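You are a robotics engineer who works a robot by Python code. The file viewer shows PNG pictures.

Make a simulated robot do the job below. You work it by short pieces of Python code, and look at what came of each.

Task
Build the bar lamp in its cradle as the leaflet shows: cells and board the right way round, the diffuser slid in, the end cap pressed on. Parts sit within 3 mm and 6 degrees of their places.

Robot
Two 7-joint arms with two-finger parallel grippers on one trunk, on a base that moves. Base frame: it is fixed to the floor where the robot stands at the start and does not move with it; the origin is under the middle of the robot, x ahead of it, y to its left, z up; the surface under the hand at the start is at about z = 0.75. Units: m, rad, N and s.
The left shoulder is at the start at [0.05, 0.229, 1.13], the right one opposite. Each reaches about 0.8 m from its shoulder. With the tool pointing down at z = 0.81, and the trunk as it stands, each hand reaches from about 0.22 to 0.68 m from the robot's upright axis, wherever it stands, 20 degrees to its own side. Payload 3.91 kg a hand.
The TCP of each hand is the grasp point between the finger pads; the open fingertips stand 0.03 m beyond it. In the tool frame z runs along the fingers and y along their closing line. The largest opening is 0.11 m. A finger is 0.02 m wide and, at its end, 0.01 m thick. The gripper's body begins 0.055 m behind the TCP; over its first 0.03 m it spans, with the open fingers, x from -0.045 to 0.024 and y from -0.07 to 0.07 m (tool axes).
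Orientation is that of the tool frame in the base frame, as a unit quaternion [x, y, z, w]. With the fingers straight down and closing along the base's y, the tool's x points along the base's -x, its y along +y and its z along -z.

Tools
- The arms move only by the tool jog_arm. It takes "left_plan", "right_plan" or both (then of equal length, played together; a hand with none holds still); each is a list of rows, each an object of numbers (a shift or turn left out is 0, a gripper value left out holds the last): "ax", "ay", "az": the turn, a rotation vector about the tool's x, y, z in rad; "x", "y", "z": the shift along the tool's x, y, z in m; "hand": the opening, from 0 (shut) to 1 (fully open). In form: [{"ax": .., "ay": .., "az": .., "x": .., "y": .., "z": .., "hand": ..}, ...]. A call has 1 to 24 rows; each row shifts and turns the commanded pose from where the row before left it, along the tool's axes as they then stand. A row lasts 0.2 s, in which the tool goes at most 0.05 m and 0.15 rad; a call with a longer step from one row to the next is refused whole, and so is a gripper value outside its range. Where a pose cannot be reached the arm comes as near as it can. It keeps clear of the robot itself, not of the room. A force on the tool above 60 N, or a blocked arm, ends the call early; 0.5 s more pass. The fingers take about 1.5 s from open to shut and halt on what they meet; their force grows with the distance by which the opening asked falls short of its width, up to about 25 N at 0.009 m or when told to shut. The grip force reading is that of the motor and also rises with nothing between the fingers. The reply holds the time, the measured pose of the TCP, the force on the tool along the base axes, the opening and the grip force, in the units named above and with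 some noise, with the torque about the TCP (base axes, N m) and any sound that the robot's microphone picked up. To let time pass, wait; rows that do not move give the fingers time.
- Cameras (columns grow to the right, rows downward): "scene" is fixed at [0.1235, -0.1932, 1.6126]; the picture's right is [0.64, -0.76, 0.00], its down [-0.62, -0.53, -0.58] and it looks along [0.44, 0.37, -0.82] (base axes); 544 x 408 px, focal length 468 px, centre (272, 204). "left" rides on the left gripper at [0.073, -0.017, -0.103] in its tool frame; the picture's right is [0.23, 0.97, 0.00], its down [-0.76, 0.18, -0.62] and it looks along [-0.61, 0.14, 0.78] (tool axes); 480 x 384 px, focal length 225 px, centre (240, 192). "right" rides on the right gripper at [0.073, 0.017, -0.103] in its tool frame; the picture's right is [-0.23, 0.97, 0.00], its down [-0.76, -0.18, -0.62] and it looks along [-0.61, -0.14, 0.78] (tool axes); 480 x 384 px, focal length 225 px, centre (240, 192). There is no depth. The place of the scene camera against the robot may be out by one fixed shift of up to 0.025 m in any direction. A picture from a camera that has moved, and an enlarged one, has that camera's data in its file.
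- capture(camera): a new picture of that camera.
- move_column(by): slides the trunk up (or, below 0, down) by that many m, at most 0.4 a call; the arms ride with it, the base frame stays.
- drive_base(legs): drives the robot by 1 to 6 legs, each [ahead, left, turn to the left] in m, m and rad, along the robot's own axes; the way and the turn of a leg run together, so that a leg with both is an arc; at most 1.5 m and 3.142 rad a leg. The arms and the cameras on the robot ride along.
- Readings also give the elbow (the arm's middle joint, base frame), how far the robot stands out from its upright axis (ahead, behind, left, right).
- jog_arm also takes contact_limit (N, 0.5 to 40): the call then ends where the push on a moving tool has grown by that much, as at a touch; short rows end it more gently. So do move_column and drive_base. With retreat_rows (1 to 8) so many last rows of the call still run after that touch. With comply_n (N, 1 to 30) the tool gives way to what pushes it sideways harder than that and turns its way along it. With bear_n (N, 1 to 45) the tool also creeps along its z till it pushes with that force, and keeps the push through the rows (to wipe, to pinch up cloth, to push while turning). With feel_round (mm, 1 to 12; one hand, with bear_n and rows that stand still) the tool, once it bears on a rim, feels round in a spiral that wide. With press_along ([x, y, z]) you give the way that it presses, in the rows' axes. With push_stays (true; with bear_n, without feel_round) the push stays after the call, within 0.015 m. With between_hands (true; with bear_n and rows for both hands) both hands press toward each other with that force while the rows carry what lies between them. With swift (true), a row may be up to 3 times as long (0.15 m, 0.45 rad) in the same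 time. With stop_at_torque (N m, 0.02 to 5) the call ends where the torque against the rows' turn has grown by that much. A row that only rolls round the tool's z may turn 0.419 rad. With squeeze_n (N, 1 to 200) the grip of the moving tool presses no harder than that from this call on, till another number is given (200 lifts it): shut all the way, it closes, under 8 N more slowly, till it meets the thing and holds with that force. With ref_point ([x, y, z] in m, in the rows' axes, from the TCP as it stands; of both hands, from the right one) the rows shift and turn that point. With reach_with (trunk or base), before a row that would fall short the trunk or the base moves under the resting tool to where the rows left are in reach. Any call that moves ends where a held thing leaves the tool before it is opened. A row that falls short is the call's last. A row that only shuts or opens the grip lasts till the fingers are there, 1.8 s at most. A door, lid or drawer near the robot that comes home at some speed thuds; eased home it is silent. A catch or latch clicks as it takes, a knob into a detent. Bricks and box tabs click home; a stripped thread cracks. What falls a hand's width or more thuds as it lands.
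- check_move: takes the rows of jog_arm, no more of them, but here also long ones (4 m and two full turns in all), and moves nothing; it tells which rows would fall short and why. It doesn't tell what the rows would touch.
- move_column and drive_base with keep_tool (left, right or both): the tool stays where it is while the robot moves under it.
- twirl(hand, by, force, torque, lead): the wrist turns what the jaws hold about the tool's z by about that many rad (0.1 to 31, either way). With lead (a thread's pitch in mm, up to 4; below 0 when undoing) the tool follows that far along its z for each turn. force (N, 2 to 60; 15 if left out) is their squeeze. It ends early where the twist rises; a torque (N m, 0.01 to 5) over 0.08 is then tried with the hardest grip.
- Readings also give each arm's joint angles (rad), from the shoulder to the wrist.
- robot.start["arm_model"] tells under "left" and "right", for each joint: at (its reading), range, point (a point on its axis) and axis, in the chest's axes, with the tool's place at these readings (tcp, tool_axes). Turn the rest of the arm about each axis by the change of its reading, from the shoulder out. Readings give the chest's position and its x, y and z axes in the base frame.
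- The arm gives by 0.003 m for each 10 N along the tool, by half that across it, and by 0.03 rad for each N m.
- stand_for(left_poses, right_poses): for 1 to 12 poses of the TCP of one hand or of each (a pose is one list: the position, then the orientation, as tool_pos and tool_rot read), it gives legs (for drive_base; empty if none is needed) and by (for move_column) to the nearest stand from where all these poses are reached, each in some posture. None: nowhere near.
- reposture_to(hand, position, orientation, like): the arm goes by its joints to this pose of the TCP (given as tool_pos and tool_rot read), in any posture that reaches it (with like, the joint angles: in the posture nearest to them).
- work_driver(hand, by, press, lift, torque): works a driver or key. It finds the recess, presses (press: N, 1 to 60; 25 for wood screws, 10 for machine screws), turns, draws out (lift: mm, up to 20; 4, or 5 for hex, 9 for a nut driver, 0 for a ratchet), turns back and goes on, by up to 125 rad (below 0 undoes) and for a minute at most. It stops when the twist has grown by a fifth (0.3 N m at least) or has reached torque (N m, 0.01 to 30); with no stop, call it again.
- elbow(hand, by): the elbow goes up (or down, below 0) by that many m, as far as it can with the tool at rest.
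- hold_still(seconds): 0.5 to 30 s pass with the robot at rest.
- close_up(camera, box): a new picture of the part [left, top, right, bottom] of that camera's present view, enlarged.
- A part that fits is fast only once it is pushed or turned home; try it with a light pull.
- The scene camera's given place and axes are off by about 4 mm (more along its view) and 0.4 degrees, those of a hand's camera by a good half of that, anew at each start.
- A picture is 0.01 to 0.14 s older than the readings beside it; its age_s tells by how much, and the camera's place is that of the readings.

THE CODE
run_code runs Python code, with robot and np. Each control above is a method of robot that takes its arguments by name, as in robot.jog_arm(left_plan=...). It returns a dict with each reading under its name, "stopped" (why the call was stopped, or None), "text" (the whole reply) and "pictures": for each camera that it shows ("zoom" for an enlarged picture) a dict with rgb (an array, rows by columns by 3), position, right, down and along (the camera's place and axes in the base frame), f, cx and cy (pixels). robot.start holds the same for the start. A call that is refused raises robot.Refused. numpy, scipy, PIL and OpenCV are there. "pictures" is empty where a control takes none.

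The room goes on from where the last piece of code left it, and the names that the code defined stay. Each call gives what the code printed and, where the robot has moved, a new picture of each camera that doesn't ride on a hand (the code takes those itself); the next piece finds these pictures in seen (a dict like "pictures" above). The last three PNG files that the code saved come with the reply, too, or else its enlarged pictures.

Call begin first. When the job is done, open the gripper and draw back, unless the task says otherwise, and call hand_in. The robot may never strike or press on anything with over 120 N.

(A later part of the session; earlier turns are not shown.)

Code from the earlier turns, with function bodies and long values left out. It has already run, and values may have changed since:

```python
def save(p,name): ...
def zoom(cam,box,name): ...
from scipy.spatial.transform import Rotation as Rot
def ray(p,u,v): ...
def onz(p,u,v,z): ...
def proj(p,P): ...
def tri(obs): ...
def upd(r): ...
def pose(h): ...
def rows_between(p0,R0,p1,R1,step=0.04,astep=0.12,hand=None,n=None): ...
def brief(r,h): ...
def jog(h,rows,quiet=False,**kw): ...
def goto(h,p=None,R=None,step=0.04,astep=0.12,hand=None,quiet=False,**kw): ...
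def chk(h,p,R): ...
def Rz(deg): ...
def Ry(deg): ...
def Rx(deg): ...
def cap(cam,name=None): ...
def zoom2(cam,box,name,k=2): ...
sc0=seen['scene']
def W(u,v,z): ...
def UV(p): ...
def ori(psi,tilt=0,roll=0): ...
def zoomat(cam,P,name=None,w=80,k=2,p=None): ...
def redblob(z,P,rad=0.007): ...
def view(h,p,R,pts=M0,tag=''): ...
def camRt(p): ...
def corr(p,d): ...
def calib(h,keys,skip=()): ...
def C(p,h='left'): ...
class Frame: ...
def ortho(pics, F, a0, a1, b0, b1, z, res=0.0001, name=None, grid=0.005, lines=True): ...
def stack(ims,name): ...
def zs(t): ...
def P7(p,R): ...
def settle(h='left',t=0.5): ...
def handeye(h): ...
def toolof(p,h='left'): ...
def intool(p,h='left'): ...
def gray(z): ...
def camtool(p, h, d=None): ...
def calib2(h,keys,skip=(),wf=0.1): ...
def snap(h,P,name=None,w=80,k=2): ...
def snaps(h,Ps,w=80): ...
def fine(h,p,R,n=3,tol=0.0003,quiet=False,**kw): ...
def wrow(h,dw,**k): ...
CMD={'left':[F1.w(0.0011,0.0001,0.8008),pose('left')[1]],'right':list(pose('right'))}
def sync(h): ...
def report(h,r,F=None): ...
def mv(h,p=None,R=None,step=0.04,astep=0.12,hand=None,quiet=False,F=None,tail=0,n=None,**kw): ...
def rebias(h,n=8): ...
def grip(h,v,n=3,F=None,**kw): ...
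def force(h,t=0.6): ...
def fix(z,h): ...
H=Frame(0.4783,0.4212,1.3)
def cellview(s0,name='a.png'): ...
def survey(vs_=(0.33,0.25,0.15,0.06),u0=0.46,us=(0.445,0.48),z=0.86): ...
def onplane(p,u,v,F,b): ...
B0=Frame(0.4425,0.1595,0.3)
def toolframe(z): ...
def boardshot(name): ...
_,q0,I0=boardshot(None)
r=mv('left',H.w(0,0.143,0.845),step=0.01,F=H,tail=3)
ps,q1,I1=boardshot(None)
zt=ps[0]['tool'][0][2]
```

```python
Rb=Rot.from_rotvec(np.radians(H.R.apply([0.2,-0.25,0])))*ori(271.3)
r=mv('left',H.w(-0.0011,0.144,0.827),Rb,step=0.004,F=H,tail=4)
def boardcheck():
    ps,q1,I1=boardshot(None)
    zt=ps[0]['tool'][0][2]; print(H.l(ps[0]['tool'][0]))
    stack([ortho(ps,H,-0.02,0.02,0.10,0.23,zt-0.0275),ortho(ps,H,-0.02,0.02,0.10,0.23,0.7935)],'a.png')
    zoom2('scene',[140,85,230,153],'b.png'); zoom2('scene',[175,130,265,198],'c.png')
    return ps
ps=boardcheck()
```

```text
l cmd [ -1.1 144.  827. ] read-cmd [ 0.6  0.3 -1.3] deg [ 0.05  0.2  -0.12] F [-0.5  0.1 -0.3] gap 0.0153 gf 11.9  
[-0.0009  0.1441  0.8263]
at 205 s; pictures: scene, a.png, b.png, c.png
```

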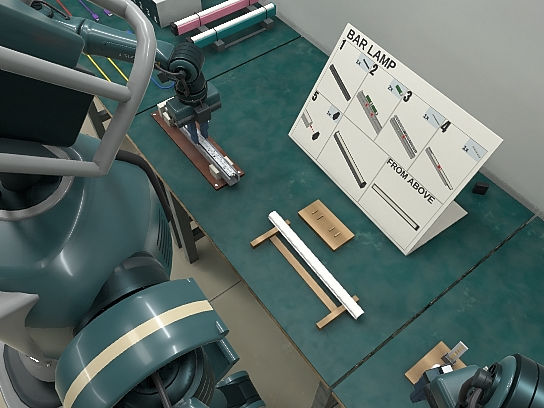

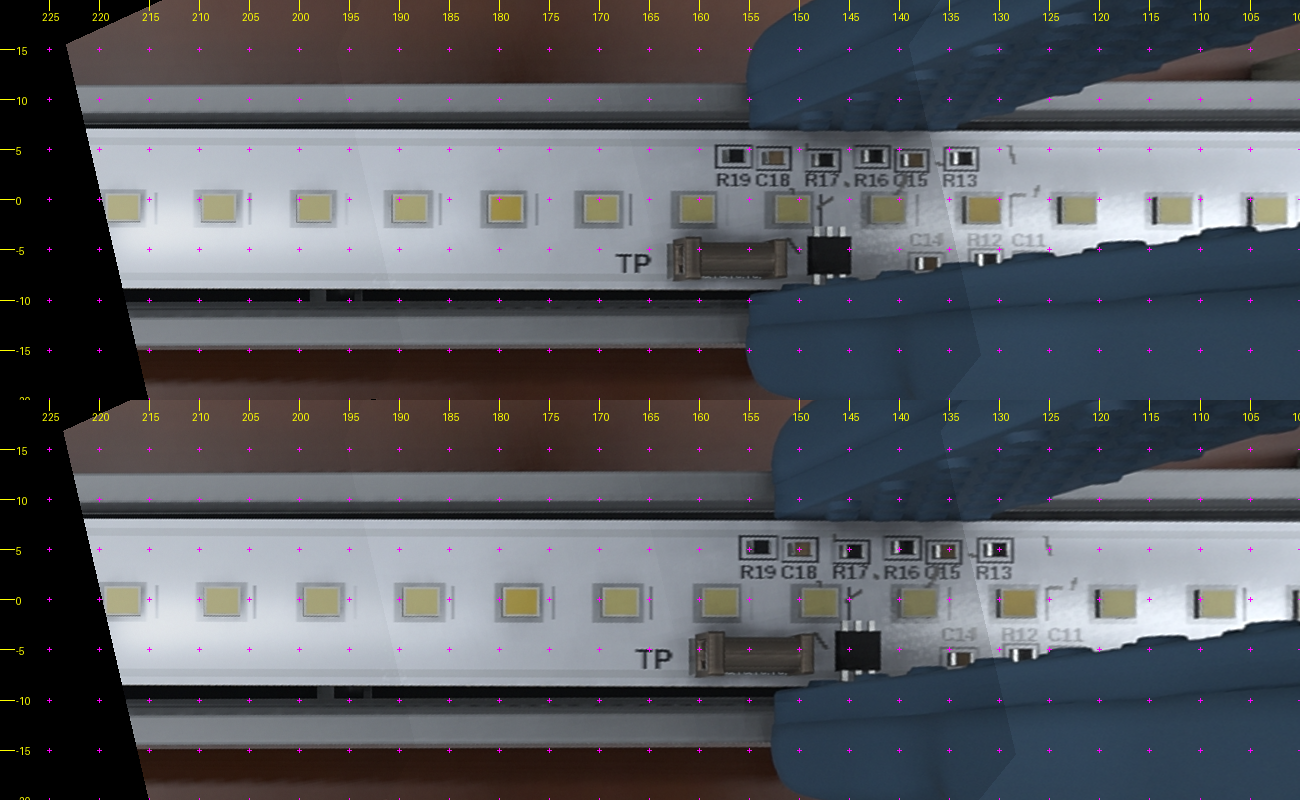

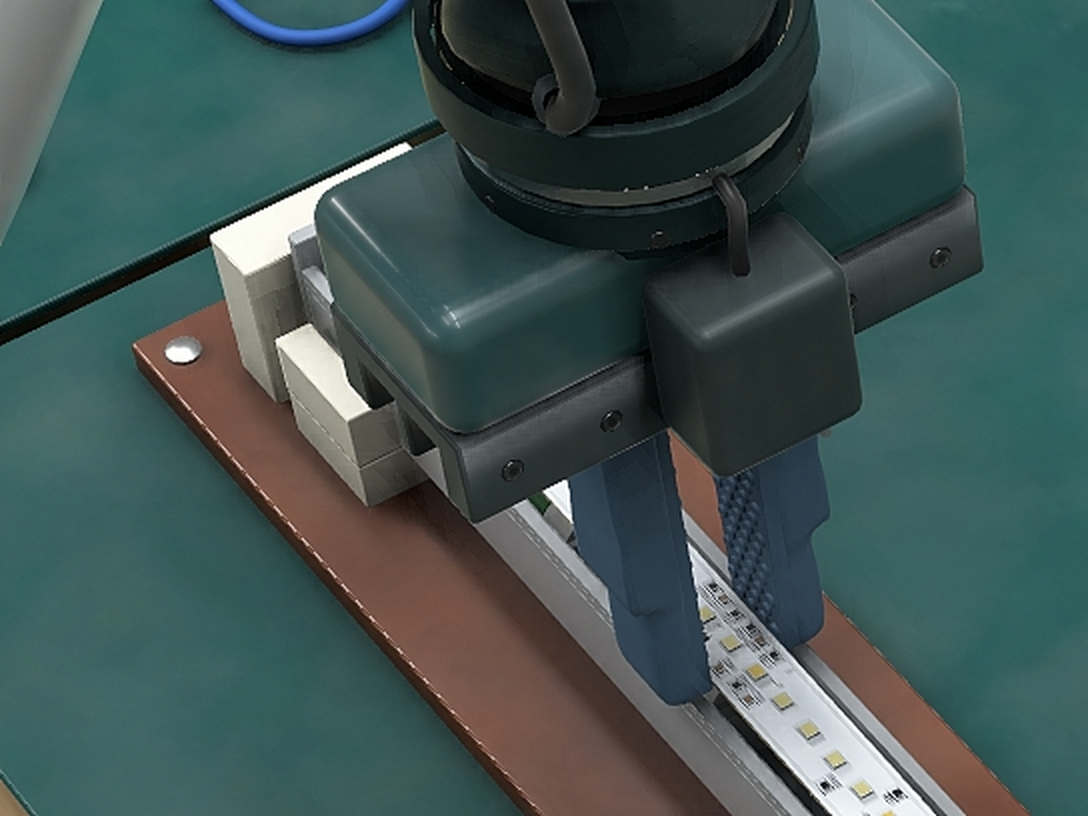

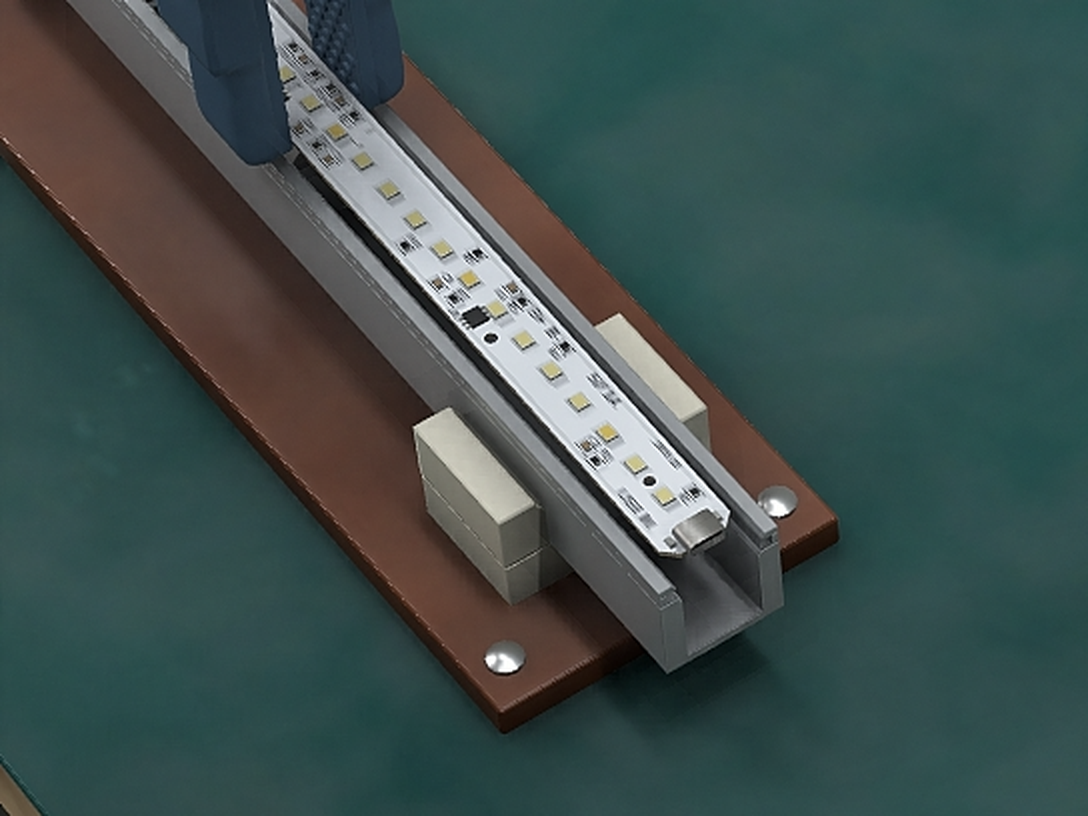

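```python
r=mv('left',H.w(-0.0011,0.144,0.825),step=0.002,F=H,tail=5)
for s in (0.1455,0.147,0.1482,0.1494):
    r=mv('left',H.w(-0.0011,s,0.825),F=H,tail=7)
    f=H.R.inv().apply(r['left_wrist_force'])
    if f[1]<-1.5: break
print(s+f[1]*0.00015)
```

```text
l cmd [ -1.1 144.  825. ] read-cmd [ 1.5  0.3 -0.7] deg [ 0.05  0.2  -0.12] F [0.2 0.9 2.3] gap 0.0153 gf 11.5  
l cmd [ -1.1 145.5 825. ] read-cmd [ 1.6  0.4 -0.5] deg [ 0.05  0.2  -0.12] F [-0.1 -0.1  1. ] gap 0.0153 gf 11.5  
l cmd [ -1.1 147.  825. ] read-cmd [ 0.5 -0.4 -0.4] deg [ 0.05  0.2  -0.12] F [ 0.1 -2.8  0.7] gap 0.0153 gf 11.6  
0.14657378702621626
at 210 s; pictures: scene
```

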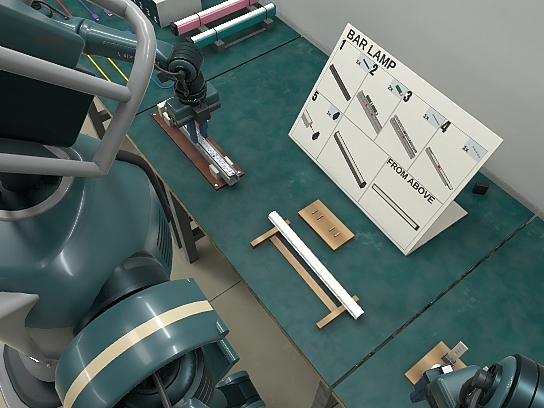

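```python
mv('left',H.w(-0.0011,0.1453,0.828),F=H,tail=1)
mv('left',H.w(-0.0011,0.1453,0.8257),F=H,tail=6)
ps=boardcheck()
def edges(I,res,a1,cols,rng):
    g=np.asarray(I.convert('L')).astype(float); out=[]
    for c0,c1 in cols:
        pr=g[:,c0:c1].mean(1); d=np.abs(np.gradient(pr)); row=[]
        for lo,hi in rng:
            i0,i1=int((a1-hi)/res),int((a1-lo)/res); i=i0+np.argmax(d[i0:i1]); w=d[i-2:i+3]; row.append((a1-((np.arange(i-2,i+3)*w).sum()/w.sum()+.5)*res)*1000)
        out.append(row)
    return np.array(out)
zt=ps[0]['tool'][0][2]
Ia=ortho(ps,H,-0.02,0.02,0.10,0.23,zt-0.0275,lines=False); Ib=ortho(ps,H,-0.02,0.02,0.10,0.23,0.7935,lines=False)
cols=[(150,250),(350,450),(600,700),(1170,1270)]
print(edges(Ia,0.0001,0.02,cols,[(0.0058,0.0082),(-0.0102,-0.0078)]))
print(edges(Ib,0.0001,0.02,cols,[(0.0115,0.0145),(0.0088,0.0108),(-0.0125,-0.0105),(-0.016,-0.0135)]))
```

```text
l cmd [ -1.1 145.3 828. ] read-cmd [ 0.9  0.2 -1.5] deg [0.05 0.2  0.04] F [0.5 0.  0.8] gap 0.0153 gf 11.6  
l cmd [ -1.1 145.3 825.7] read-cmd [ 1.4  0.4 -1.7] deg [ 0.05  0.2  -0.12] F [-0.6  0.4 -0.3] gap 0.0153 gf 11.8  
[-0.0007  0.1456  0.8252]
[[ 7.3427 -8.656 ]
 [ 7.2749 -8.7136]
 [ 7.1887 -8.7771]
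 [ 7.0227 -8.3577]]
[[ 13.0935   9.0422 -11.0989 -14.5073]
 [ 13.193    9.0762 -11.044  -14.4393]
 [ 13.2259   9.1717 -10.9535 -14.3585]
 [ 13.4145  10.5244 -11.5329 -15.9621]]
at 212 s; pictures: scene, a.png, b.png, c.png
```

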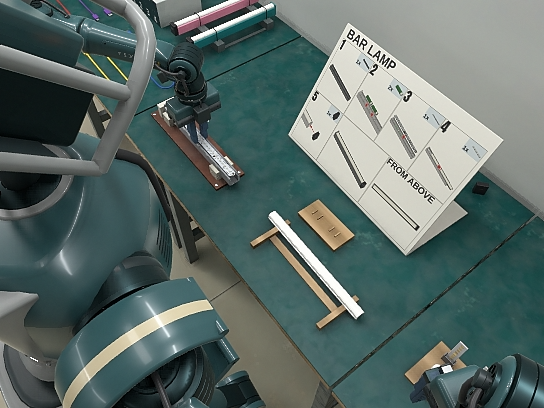

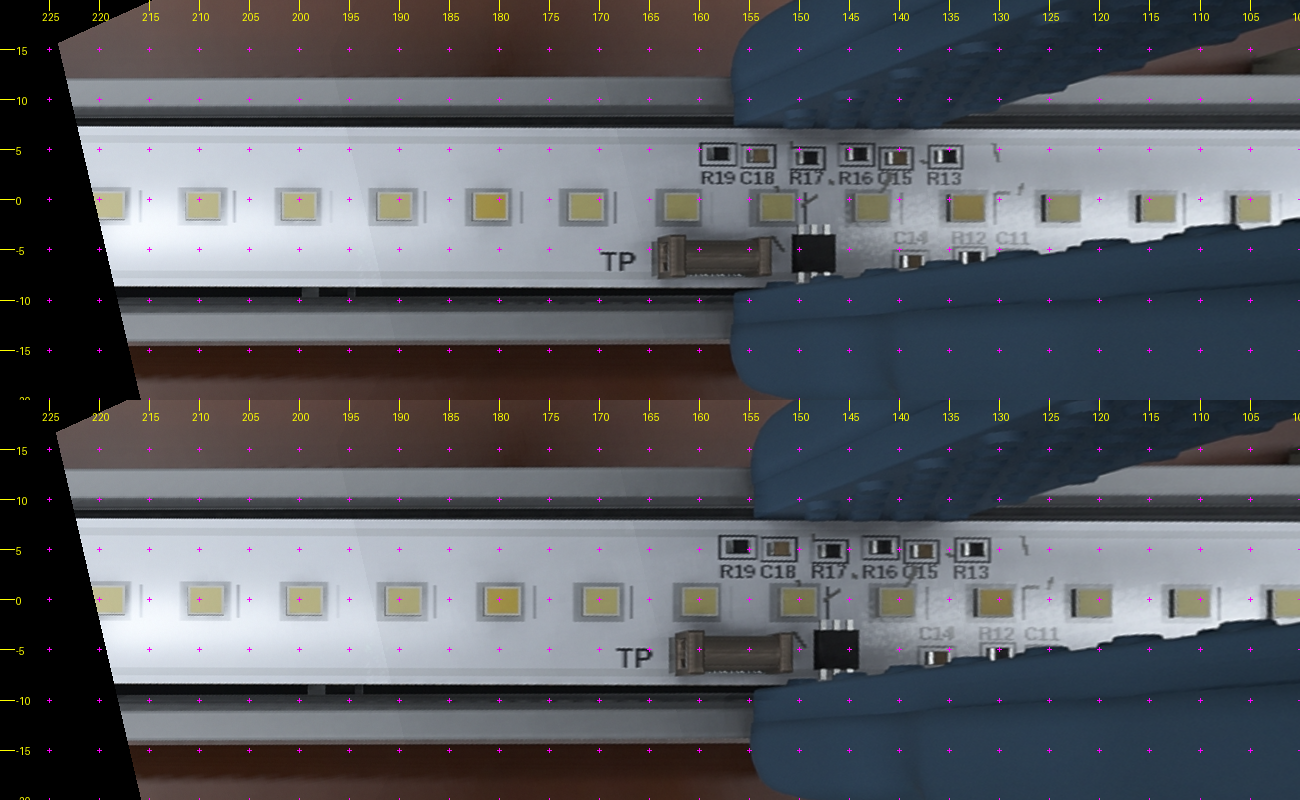

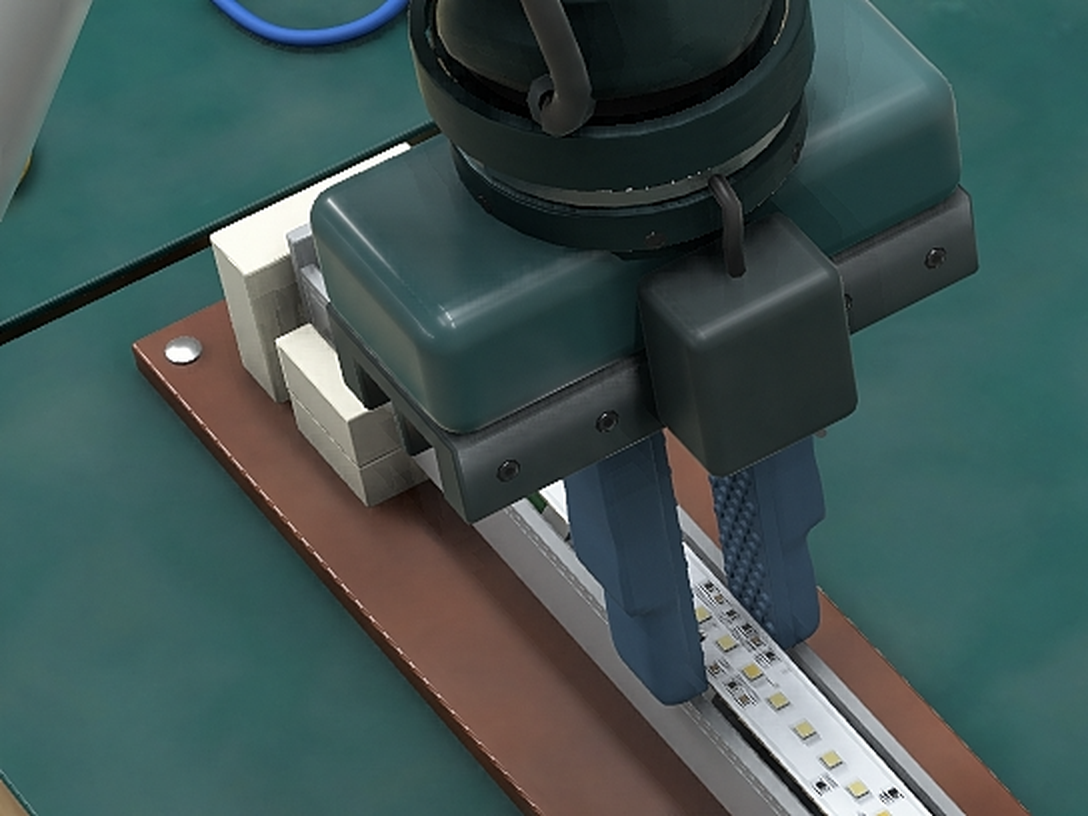

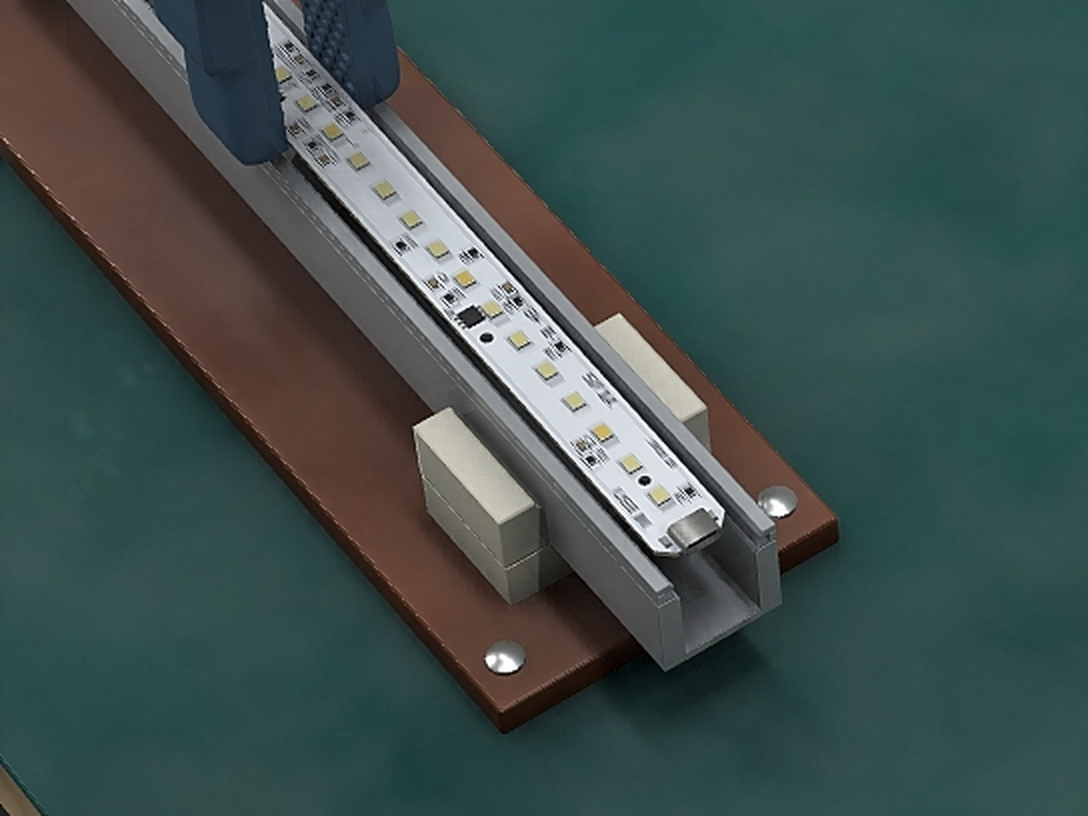

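```python
def balign():
    ps,q1,I1=boardshot(None); zt=ps[0]['tool'][0][2]
    Ia=ortho(ps,H,-0.02,0.02,0.10,0.23,zt-0.0275,lines=False); Ib=ortho(ps,H,-0.02,0.02,0.10,0.23,0.7935,lines=False)
    cols=[(150,250),(350,450),(600,700),(1170,1270)]; s=np.array([210,190,165,108.])
    eb=edges(Ia,0.0001,0.02,cols,[(0.0058,0.0095)])[:,0]-8.0
    eh=edges(Ib,0.0001,0.02,cols,[(0.0118,0.0148)])[:,0]-13.5
    k=np.polyfit(s-145,eh-eb,1); print('board',eb,'housing',eh,'need du',k[1],'need yaw deg',-np.degrees(k[0]))
    stack([Ia,Ib],'a.png'); return k
Rb=Rz(0.35)*Rb
mv('left',H.w(-0.0005,0.1453,0.829),Rb,F=H,tail=2)
mv('left',H.w(-0.0005,0.1453,0.8257),F=H,tail=6)
k=balign()
```

```text
l cmd [ -0.5 145.3 829. ] read-cmd [ 2.1 -1.4 -1.1] deg [-0.02  0.11  0.1 ] F [-0.6 -0.8 -0.6] gap 0.0153 gf 11.8  
l cmd [ -0.5 145.3 825.7] read-cmd [1.9 0.4 0.3] deg [-0.02  0.11  0.1 ] F [-0.6 -0.4 -0.1] gap 0.0153 gf 12.3  
board [-0.1484 -0.028   0.1468  0.5097] housing [-0.8197 -0.7561 -0.6728 -0.4436] need du -0.857498276987513 need yaw deg -0.15878845265624605
at 214 s; pictures: scene, a.png
```

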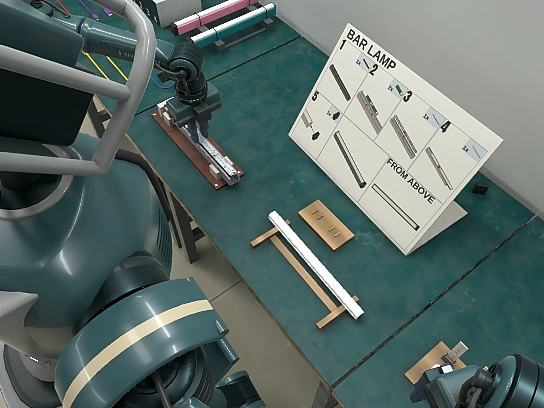

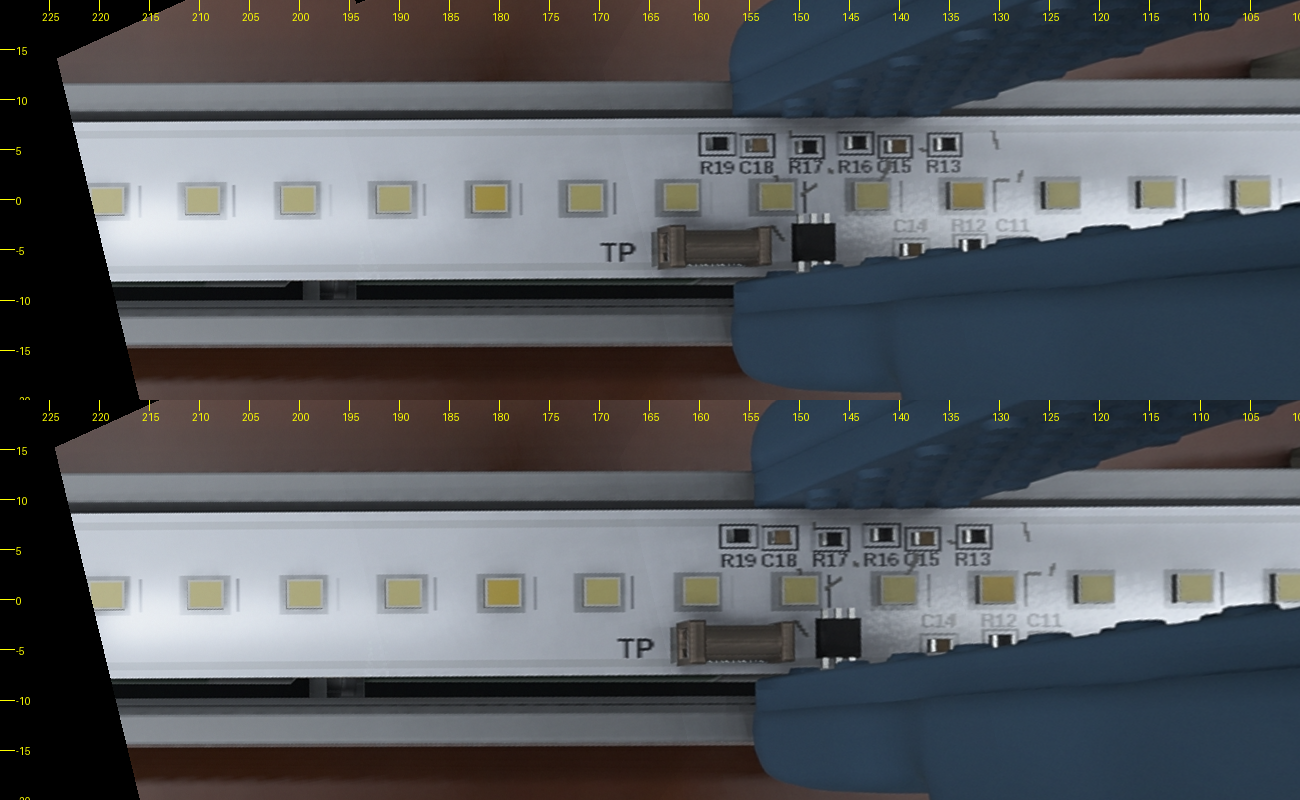

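```python
ub=-0.0005
for it in range(6):
    du=k[1]; dy=-np.degrees(k[0])
    if abs(du)<0.25 and abs(dy)<0.09: break
    ub+=0.6*du/1000; Rb=Rz(0.7*dy)*Rb
    mv('left',H.w(ub,0.1453,0.8285),Rb,F=H,tail=1,quiet=True)
    mv('left',H.w(ub,0.1453,0.8257),F=H,tail=5)
    k=balign()
zoom2('scene',[175,130,265,198],'c.png')
```

```text
l cmd [ -1.  145.3 825.7] read-cmd [ 0.9  0.4 -1.1] deg [-0.02  0.11  0.21] F [ 0.1  0.1 -0.6] gap 0.0153 gf 11.5  
board [-1.2681 -1.1706 -1.061  -0.8021] housing [-0.8914 -0.7922 -0.7817 -0.6628] need du 0.23525696106104937 need yaw deg -0.14339702581690827
l cmd [ -0.9 145.3 825.7] read-cmd [ 1.   1.5 -1.5] deg [-0.02  0.11  0.31] F [-0.5  0.1 -0.6] gap 0.0153 gf 11.6  
board [-0.9405 -0.8409 -0.737  -0.4379] housing [-1.3775 -1.2824 -1.2452 -1.076 ] need du -0.5548028826668306 need yaw deg -0.119830725754735
l cmd [ -1.2 145.3 825.7] read-cmd [ 1.6 -0.  -1.4] deg [ 0.05  0.2  -0.11] F [ 0.3 -0.1  0. ] gap 0.0153 gf 12.8  
board [-0.7655 -0.7821 -0.8084 -0.8322] housing [-0.9766 -0.8031 -0.7005 -0.373 ] need du 0.2318040745169043 need yaw deg 0.36483123434736864
l cmd [ -1.1 145.3 825.7] read-cmd [1.9 0.2 0.2] deg [-0.04  0.27  0.05] F [-0.7 -0.2  0.9] gap 0.0153 gf 11.9  
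board [-0.8278 -0.6771 -0.5363 -0.2243] housing [-0.9808 -0.8669 -0.793  -0.5774] need du -0.2841922494452387 need yaw deg -0.11340202355482264
l cmd [ -1.2 145.3 825.7] read-cmd [ 0.6  0.8 -0.3] deg [-0.04  0.27  0.13] F [-0.4  1.7  0.3] gap 0.0153 gf 11.6  
board [-1.1898 -1.0795 -0.9599 -0.666 ] housing [-0.1719 -0.0746 -0.0489  0.124 ] need du 0.876200061575142 need yaw deg -0.13494128327953797
l cmd [ -0.7 145.3 825.7] read-cmd [ 1.   1.1 -0.2] deg [-0.04  0.27  0.22] F [ 0.5 -0.1  0.1] gap 0.0153 gf 12.1  
board [-0.9108 -0.7592 -0.5641 -0.1775] housing [-1.0139 -0.8995 -0.8078 -0.5558] need du -0.2807479780560893 need yaw deg -0.15873432415702837
at 226 s; pictures: scene, a.png, c.png
```

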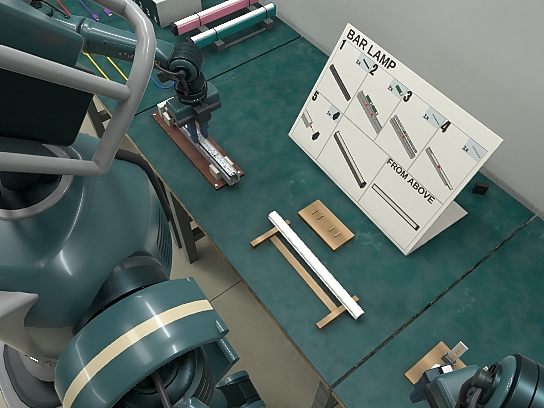

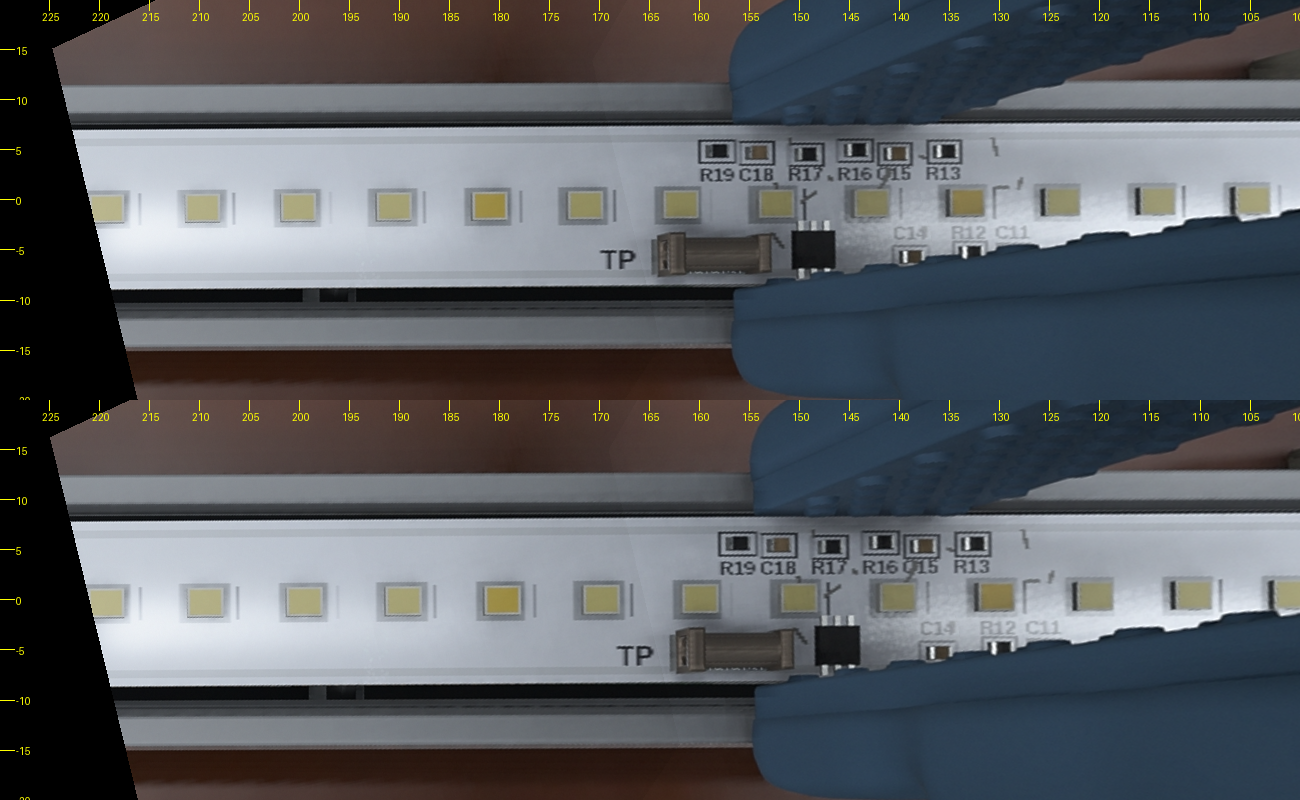

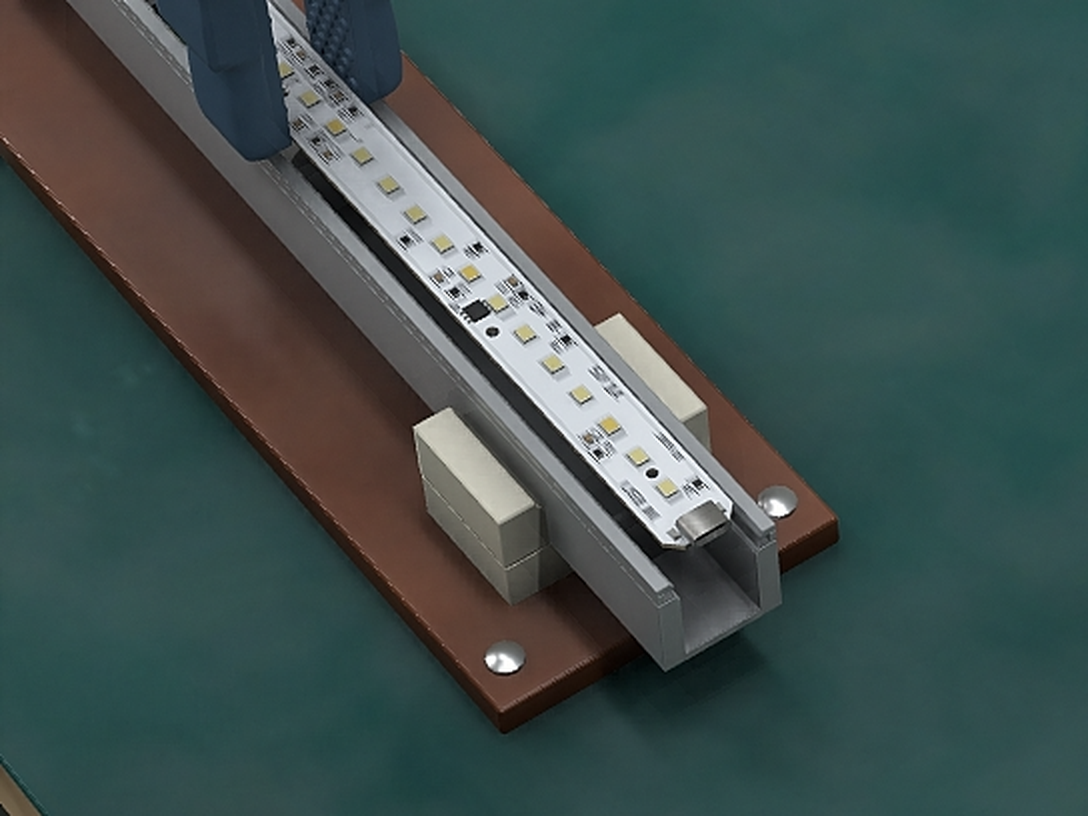

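```python
Rb=Rz(0.1)*Rb
for it in range(8):
    mv('left',H.w(-0.001,0.1453,0.8282),Rb,F=H,tail=1,quiet=True)
    mv('left',H.w(-0.001,0.1453,0.8255),F=H,tail=5)
    k=balign()
    if abs(k[1])<0.22 and abs(np.degrees(k[0]))<0.17: break
ok=abs(k[1])<0.22 and abs(np.degrees(k[0]))<0.17
print(ok)
zoom2('scene',[175,130,265,198],'c.png')
```

```text
l cmd [ -1.  145.3 825.5] read-cmd [ 1.4  1.  -0.3] deg [-0.04  0.27  0.12] F [0.7 0.6 0.6] gap 0.0153 gf 11.8  
board [-1.1537 -1.0134 -0.8291 -0.41  ] housing [-0.9036 -0.7872 -0.6956 -0.4408] need du 0.07815376437658823 need yaw deg -0.16412840755387595
True
at 227 s; pictures: scene, a.png, c.png
```

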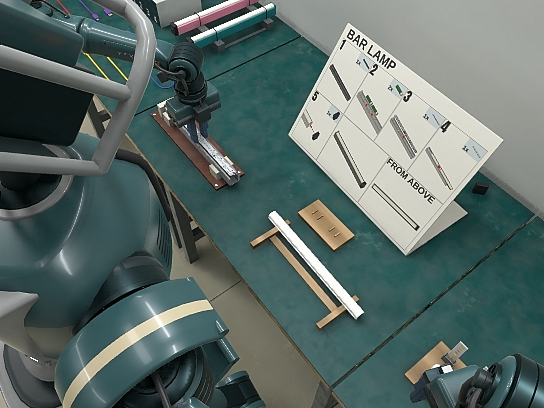

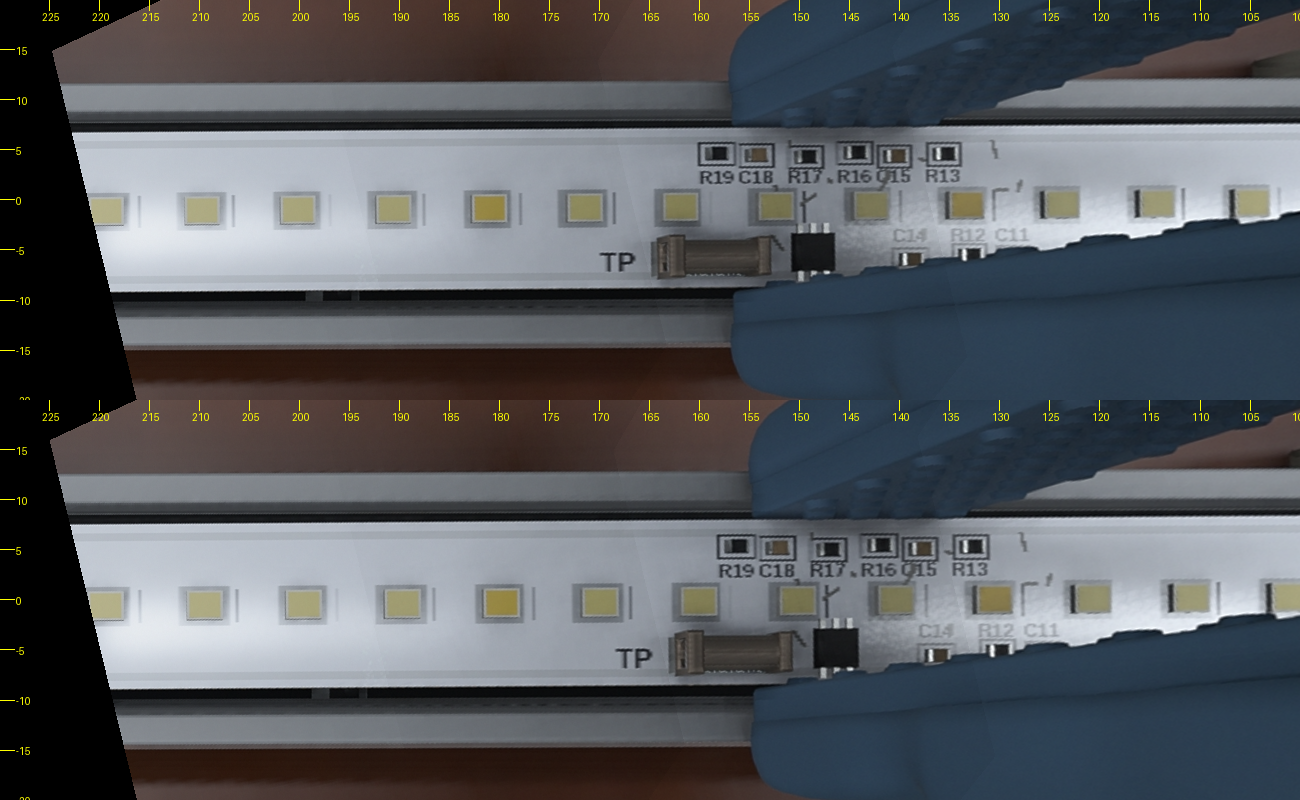

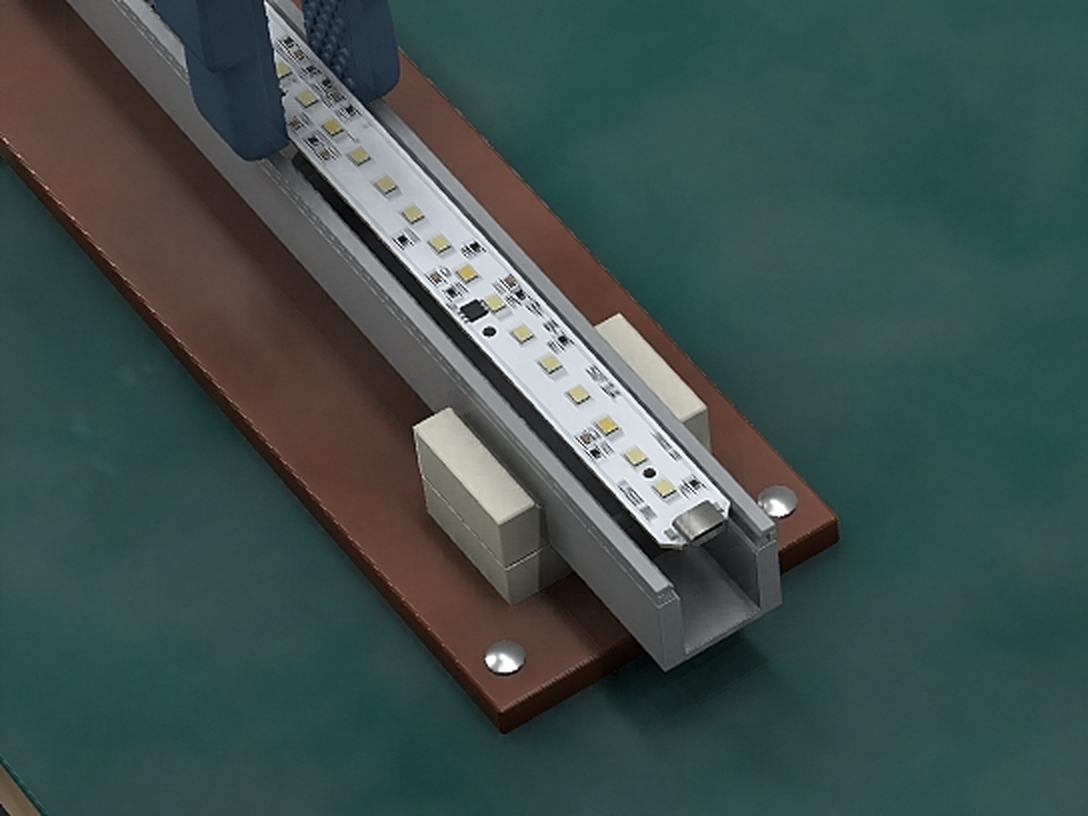

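```python
grip('left',0.2,n=4,F=H)
mv('left',H.w(-0.001,0.1453,0.85),F=H,step=0.008)
mv('left',H.w(0.017,0.22,0.86),ori(271.3),F=H,hand=0.8,tail=3)
p1=snaps('left',[H.w(0,s,0.787) for s in (0.29,0.265,0.235,0.205)])
mv('left',H.w(0.017,-0.04,0.86),F=H,tail=3)
p2=snaps('left',[H.w(0,s,0.787) for s in (0.025,0.0)])
stack([ortho(p1,H,-0.02,0.02,0.19,0.31,0.7872),ortho(p2,H,-0.02,0.02,-0.02,0.06,0.7872)],'a.png')
mv('left',H.w(0.0,0.35,0.90),F=H,tail=1)
zoom2('scene',[140,85,230,153],'b.png'); zoom2('scene',[175,130,265,198],'c.png')
```

```text
l cmd [ -1.  145.3 825.5] read-cmd [ 1.4  1.  -0.2] deg [-0.04  0.27  0.12] F [-1.3 -0.1  0.7] gap 0.0225 gf 0.1  
l cmd [ -1.  145.3 850. ] read-cmd [ 1.5  1.  -1.7] deg [0.03 0.36 0.12] F [-0.5 -0.5 -0.6] gap 0.0225 gf 0.0  
l cmd [ 17. 220. 860.] read-cmd [ 1.7  1.3 -2.2] deg [-0.34  0.13  0.2 ] F [0.4 0.1 0.2] gap 0.0883 gf 0.1  
l cmd [ 17. -40. 860.] read-cmd [ 3.1  0.4 -1.1] deg [-0.18  0.14  0.2 ] F [-0.3 -0.7  0.3] gap 0.0883 gf 0.1  
l cmd [  0. 350. 900.] read-cmd [ 1.3  1.  -1.9] deg [-0.45  0.36  0.2 ] F [ 0.5 -0.6  0.3] gap 0.0883 gf 0.0
at 235 s; pictures: scene, a.png, b.png, c.png
```

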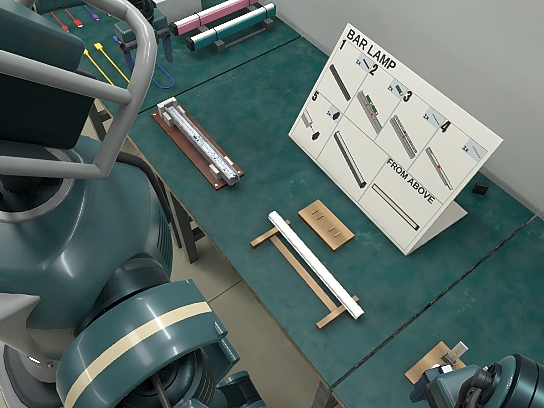

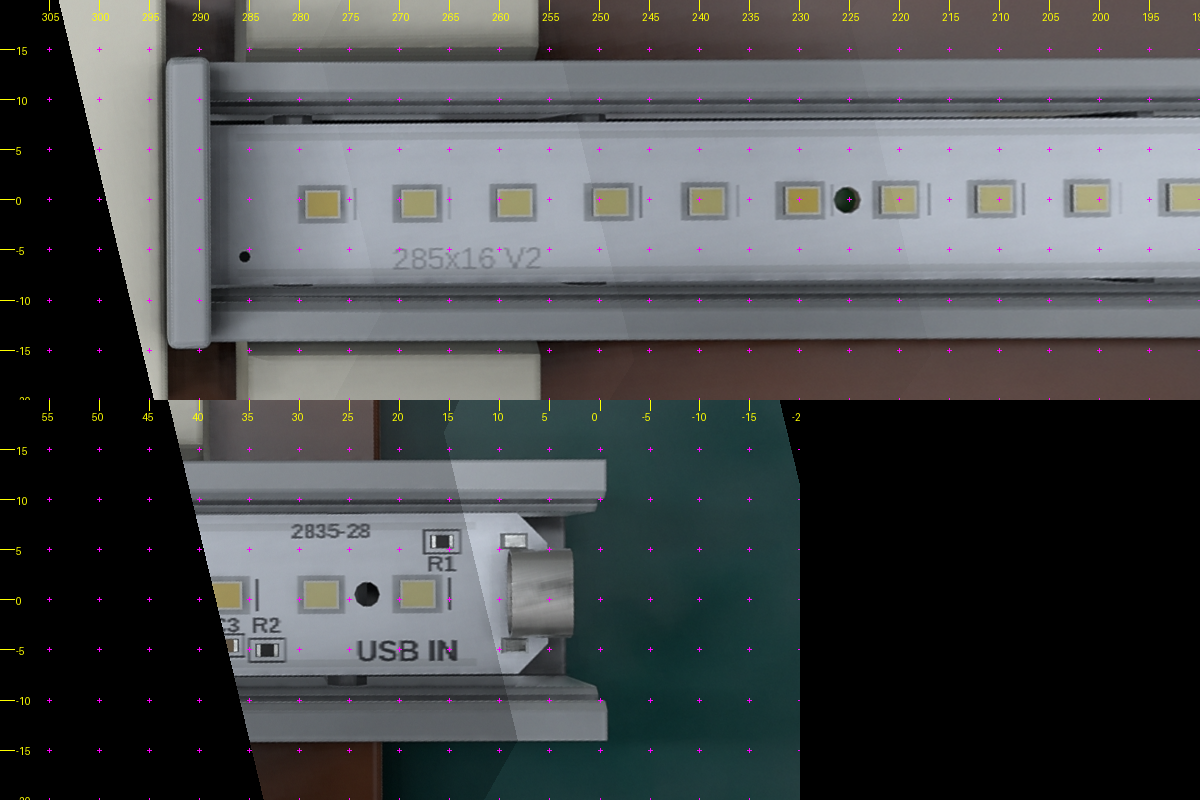

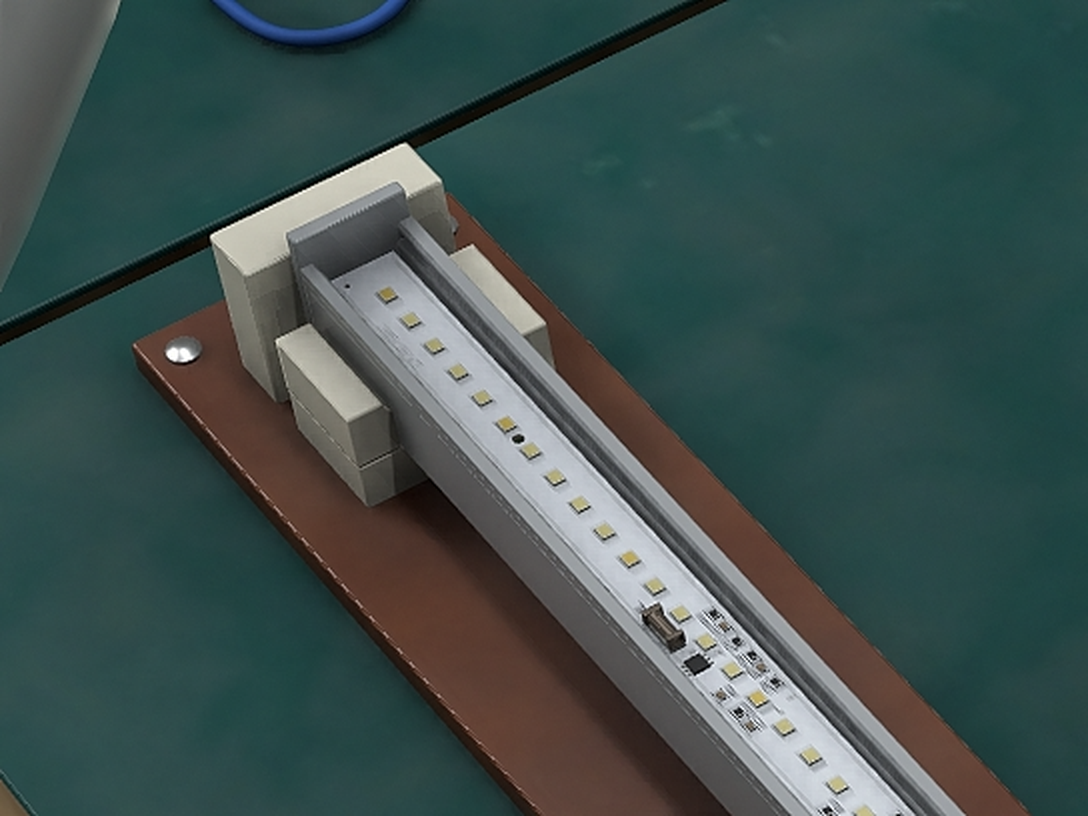

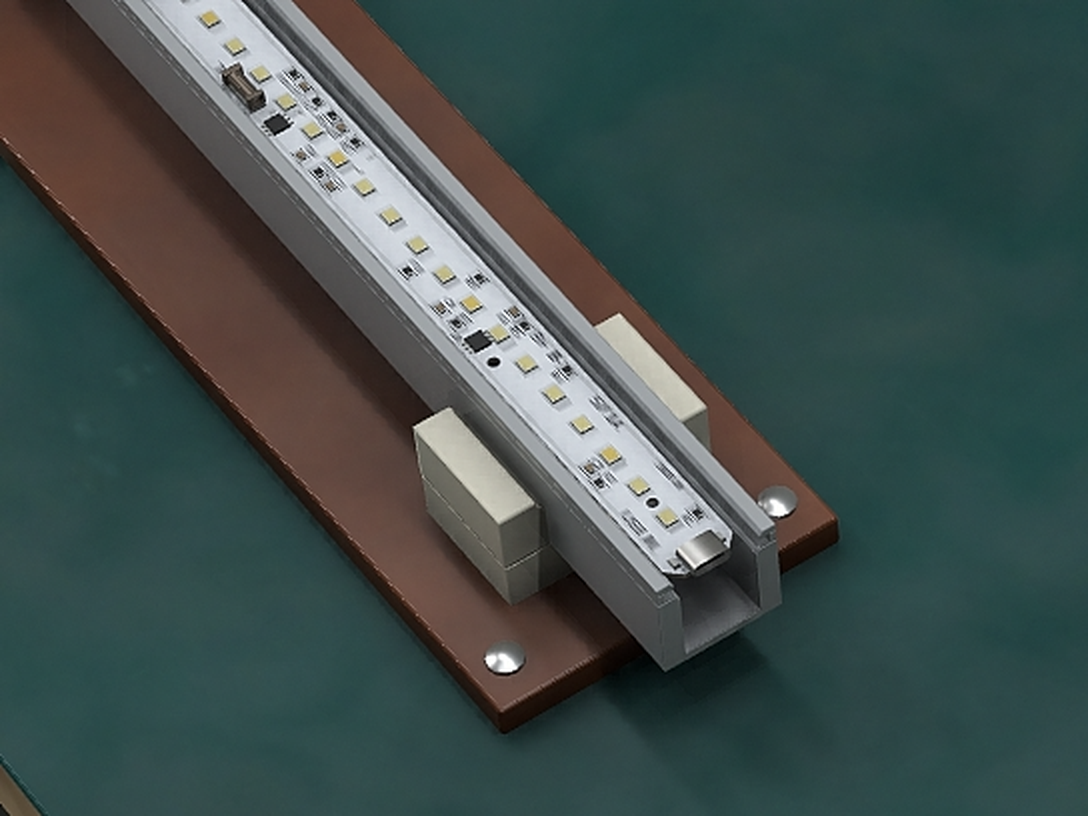

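```python
Lp0=onz(sc0,406,255,0.752); Lp1=onz(sc0,289,135,0.752); Lp2=onz(sc0,503,139,1.0)
Ln=np.cross(Lp1-Lp0,Lp2-Lp0); Ln/=np.linalg.norm(Ln); Ln*=np.sign(Ln[2]); print(UV(Ln))
def onleaf(p,u,v):
    o,d=ray(p,u,v); return o+d*((Lp0-o)@Ln)/(d@Ln)
P5=onleaf(sc0,310.4,126); P4=onleaf(sc0,429,149); P3=onleaf(sc0,394,119); print(UV(P5),UV(P4),UV(P3))
def lookpose(h,P,R,dist,row=120,col=240):
    # TCP such that P appears at (col,row) at that distance
    c=camtool({'f':225.4,'cx':240,'cy':192},h); o,d=ray(c,col,row); return P-R.apply(o+d*dist)
mv('left',W(0.50,0.55,0.92),ori(180),quiet=True)
mv('left',W(0.50,0.48,0.92),ori(90),quiet=True)
R=ori(0,35); p=lookpose('left',P5,R,0.23); print(UV(p),'tip clearance',(p+R.apply([0,0,0.03])-Lp0)@Ln)
mv('left',W(0.50,0.45,0.92),ori(0),hand=1.0)
mv('left',p,R,tail=2)
z5=snap('left',P5,'a.png',w=80)
```

```text
[-0.8363  0.0174  0.5479]
[0.7133 0.4404 0.8003] [0.7849 0.1663 0.9183] [0.7874 0.2669 0.9188]
[0.6426 0.4383 0.889 ] tip clearance 0.07986541735796591
l cmd [500. 450. 920.] read-cmd [ 1.9  2.4 -0.7] deg [-0.26  0.2  -0.14] F [-0.3  0.   0.7] gap 0.11 gf 0.0  
l cmd [642.6 438.3 889. ] read-cmd [ 2.1  1.6 -1.4] deg [-0.17  0.37 -0.14] F [ 0.8  1.1 -0.5] gap 0.11 gf 0.1
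at 247 s; pictures: scene, a.png
```

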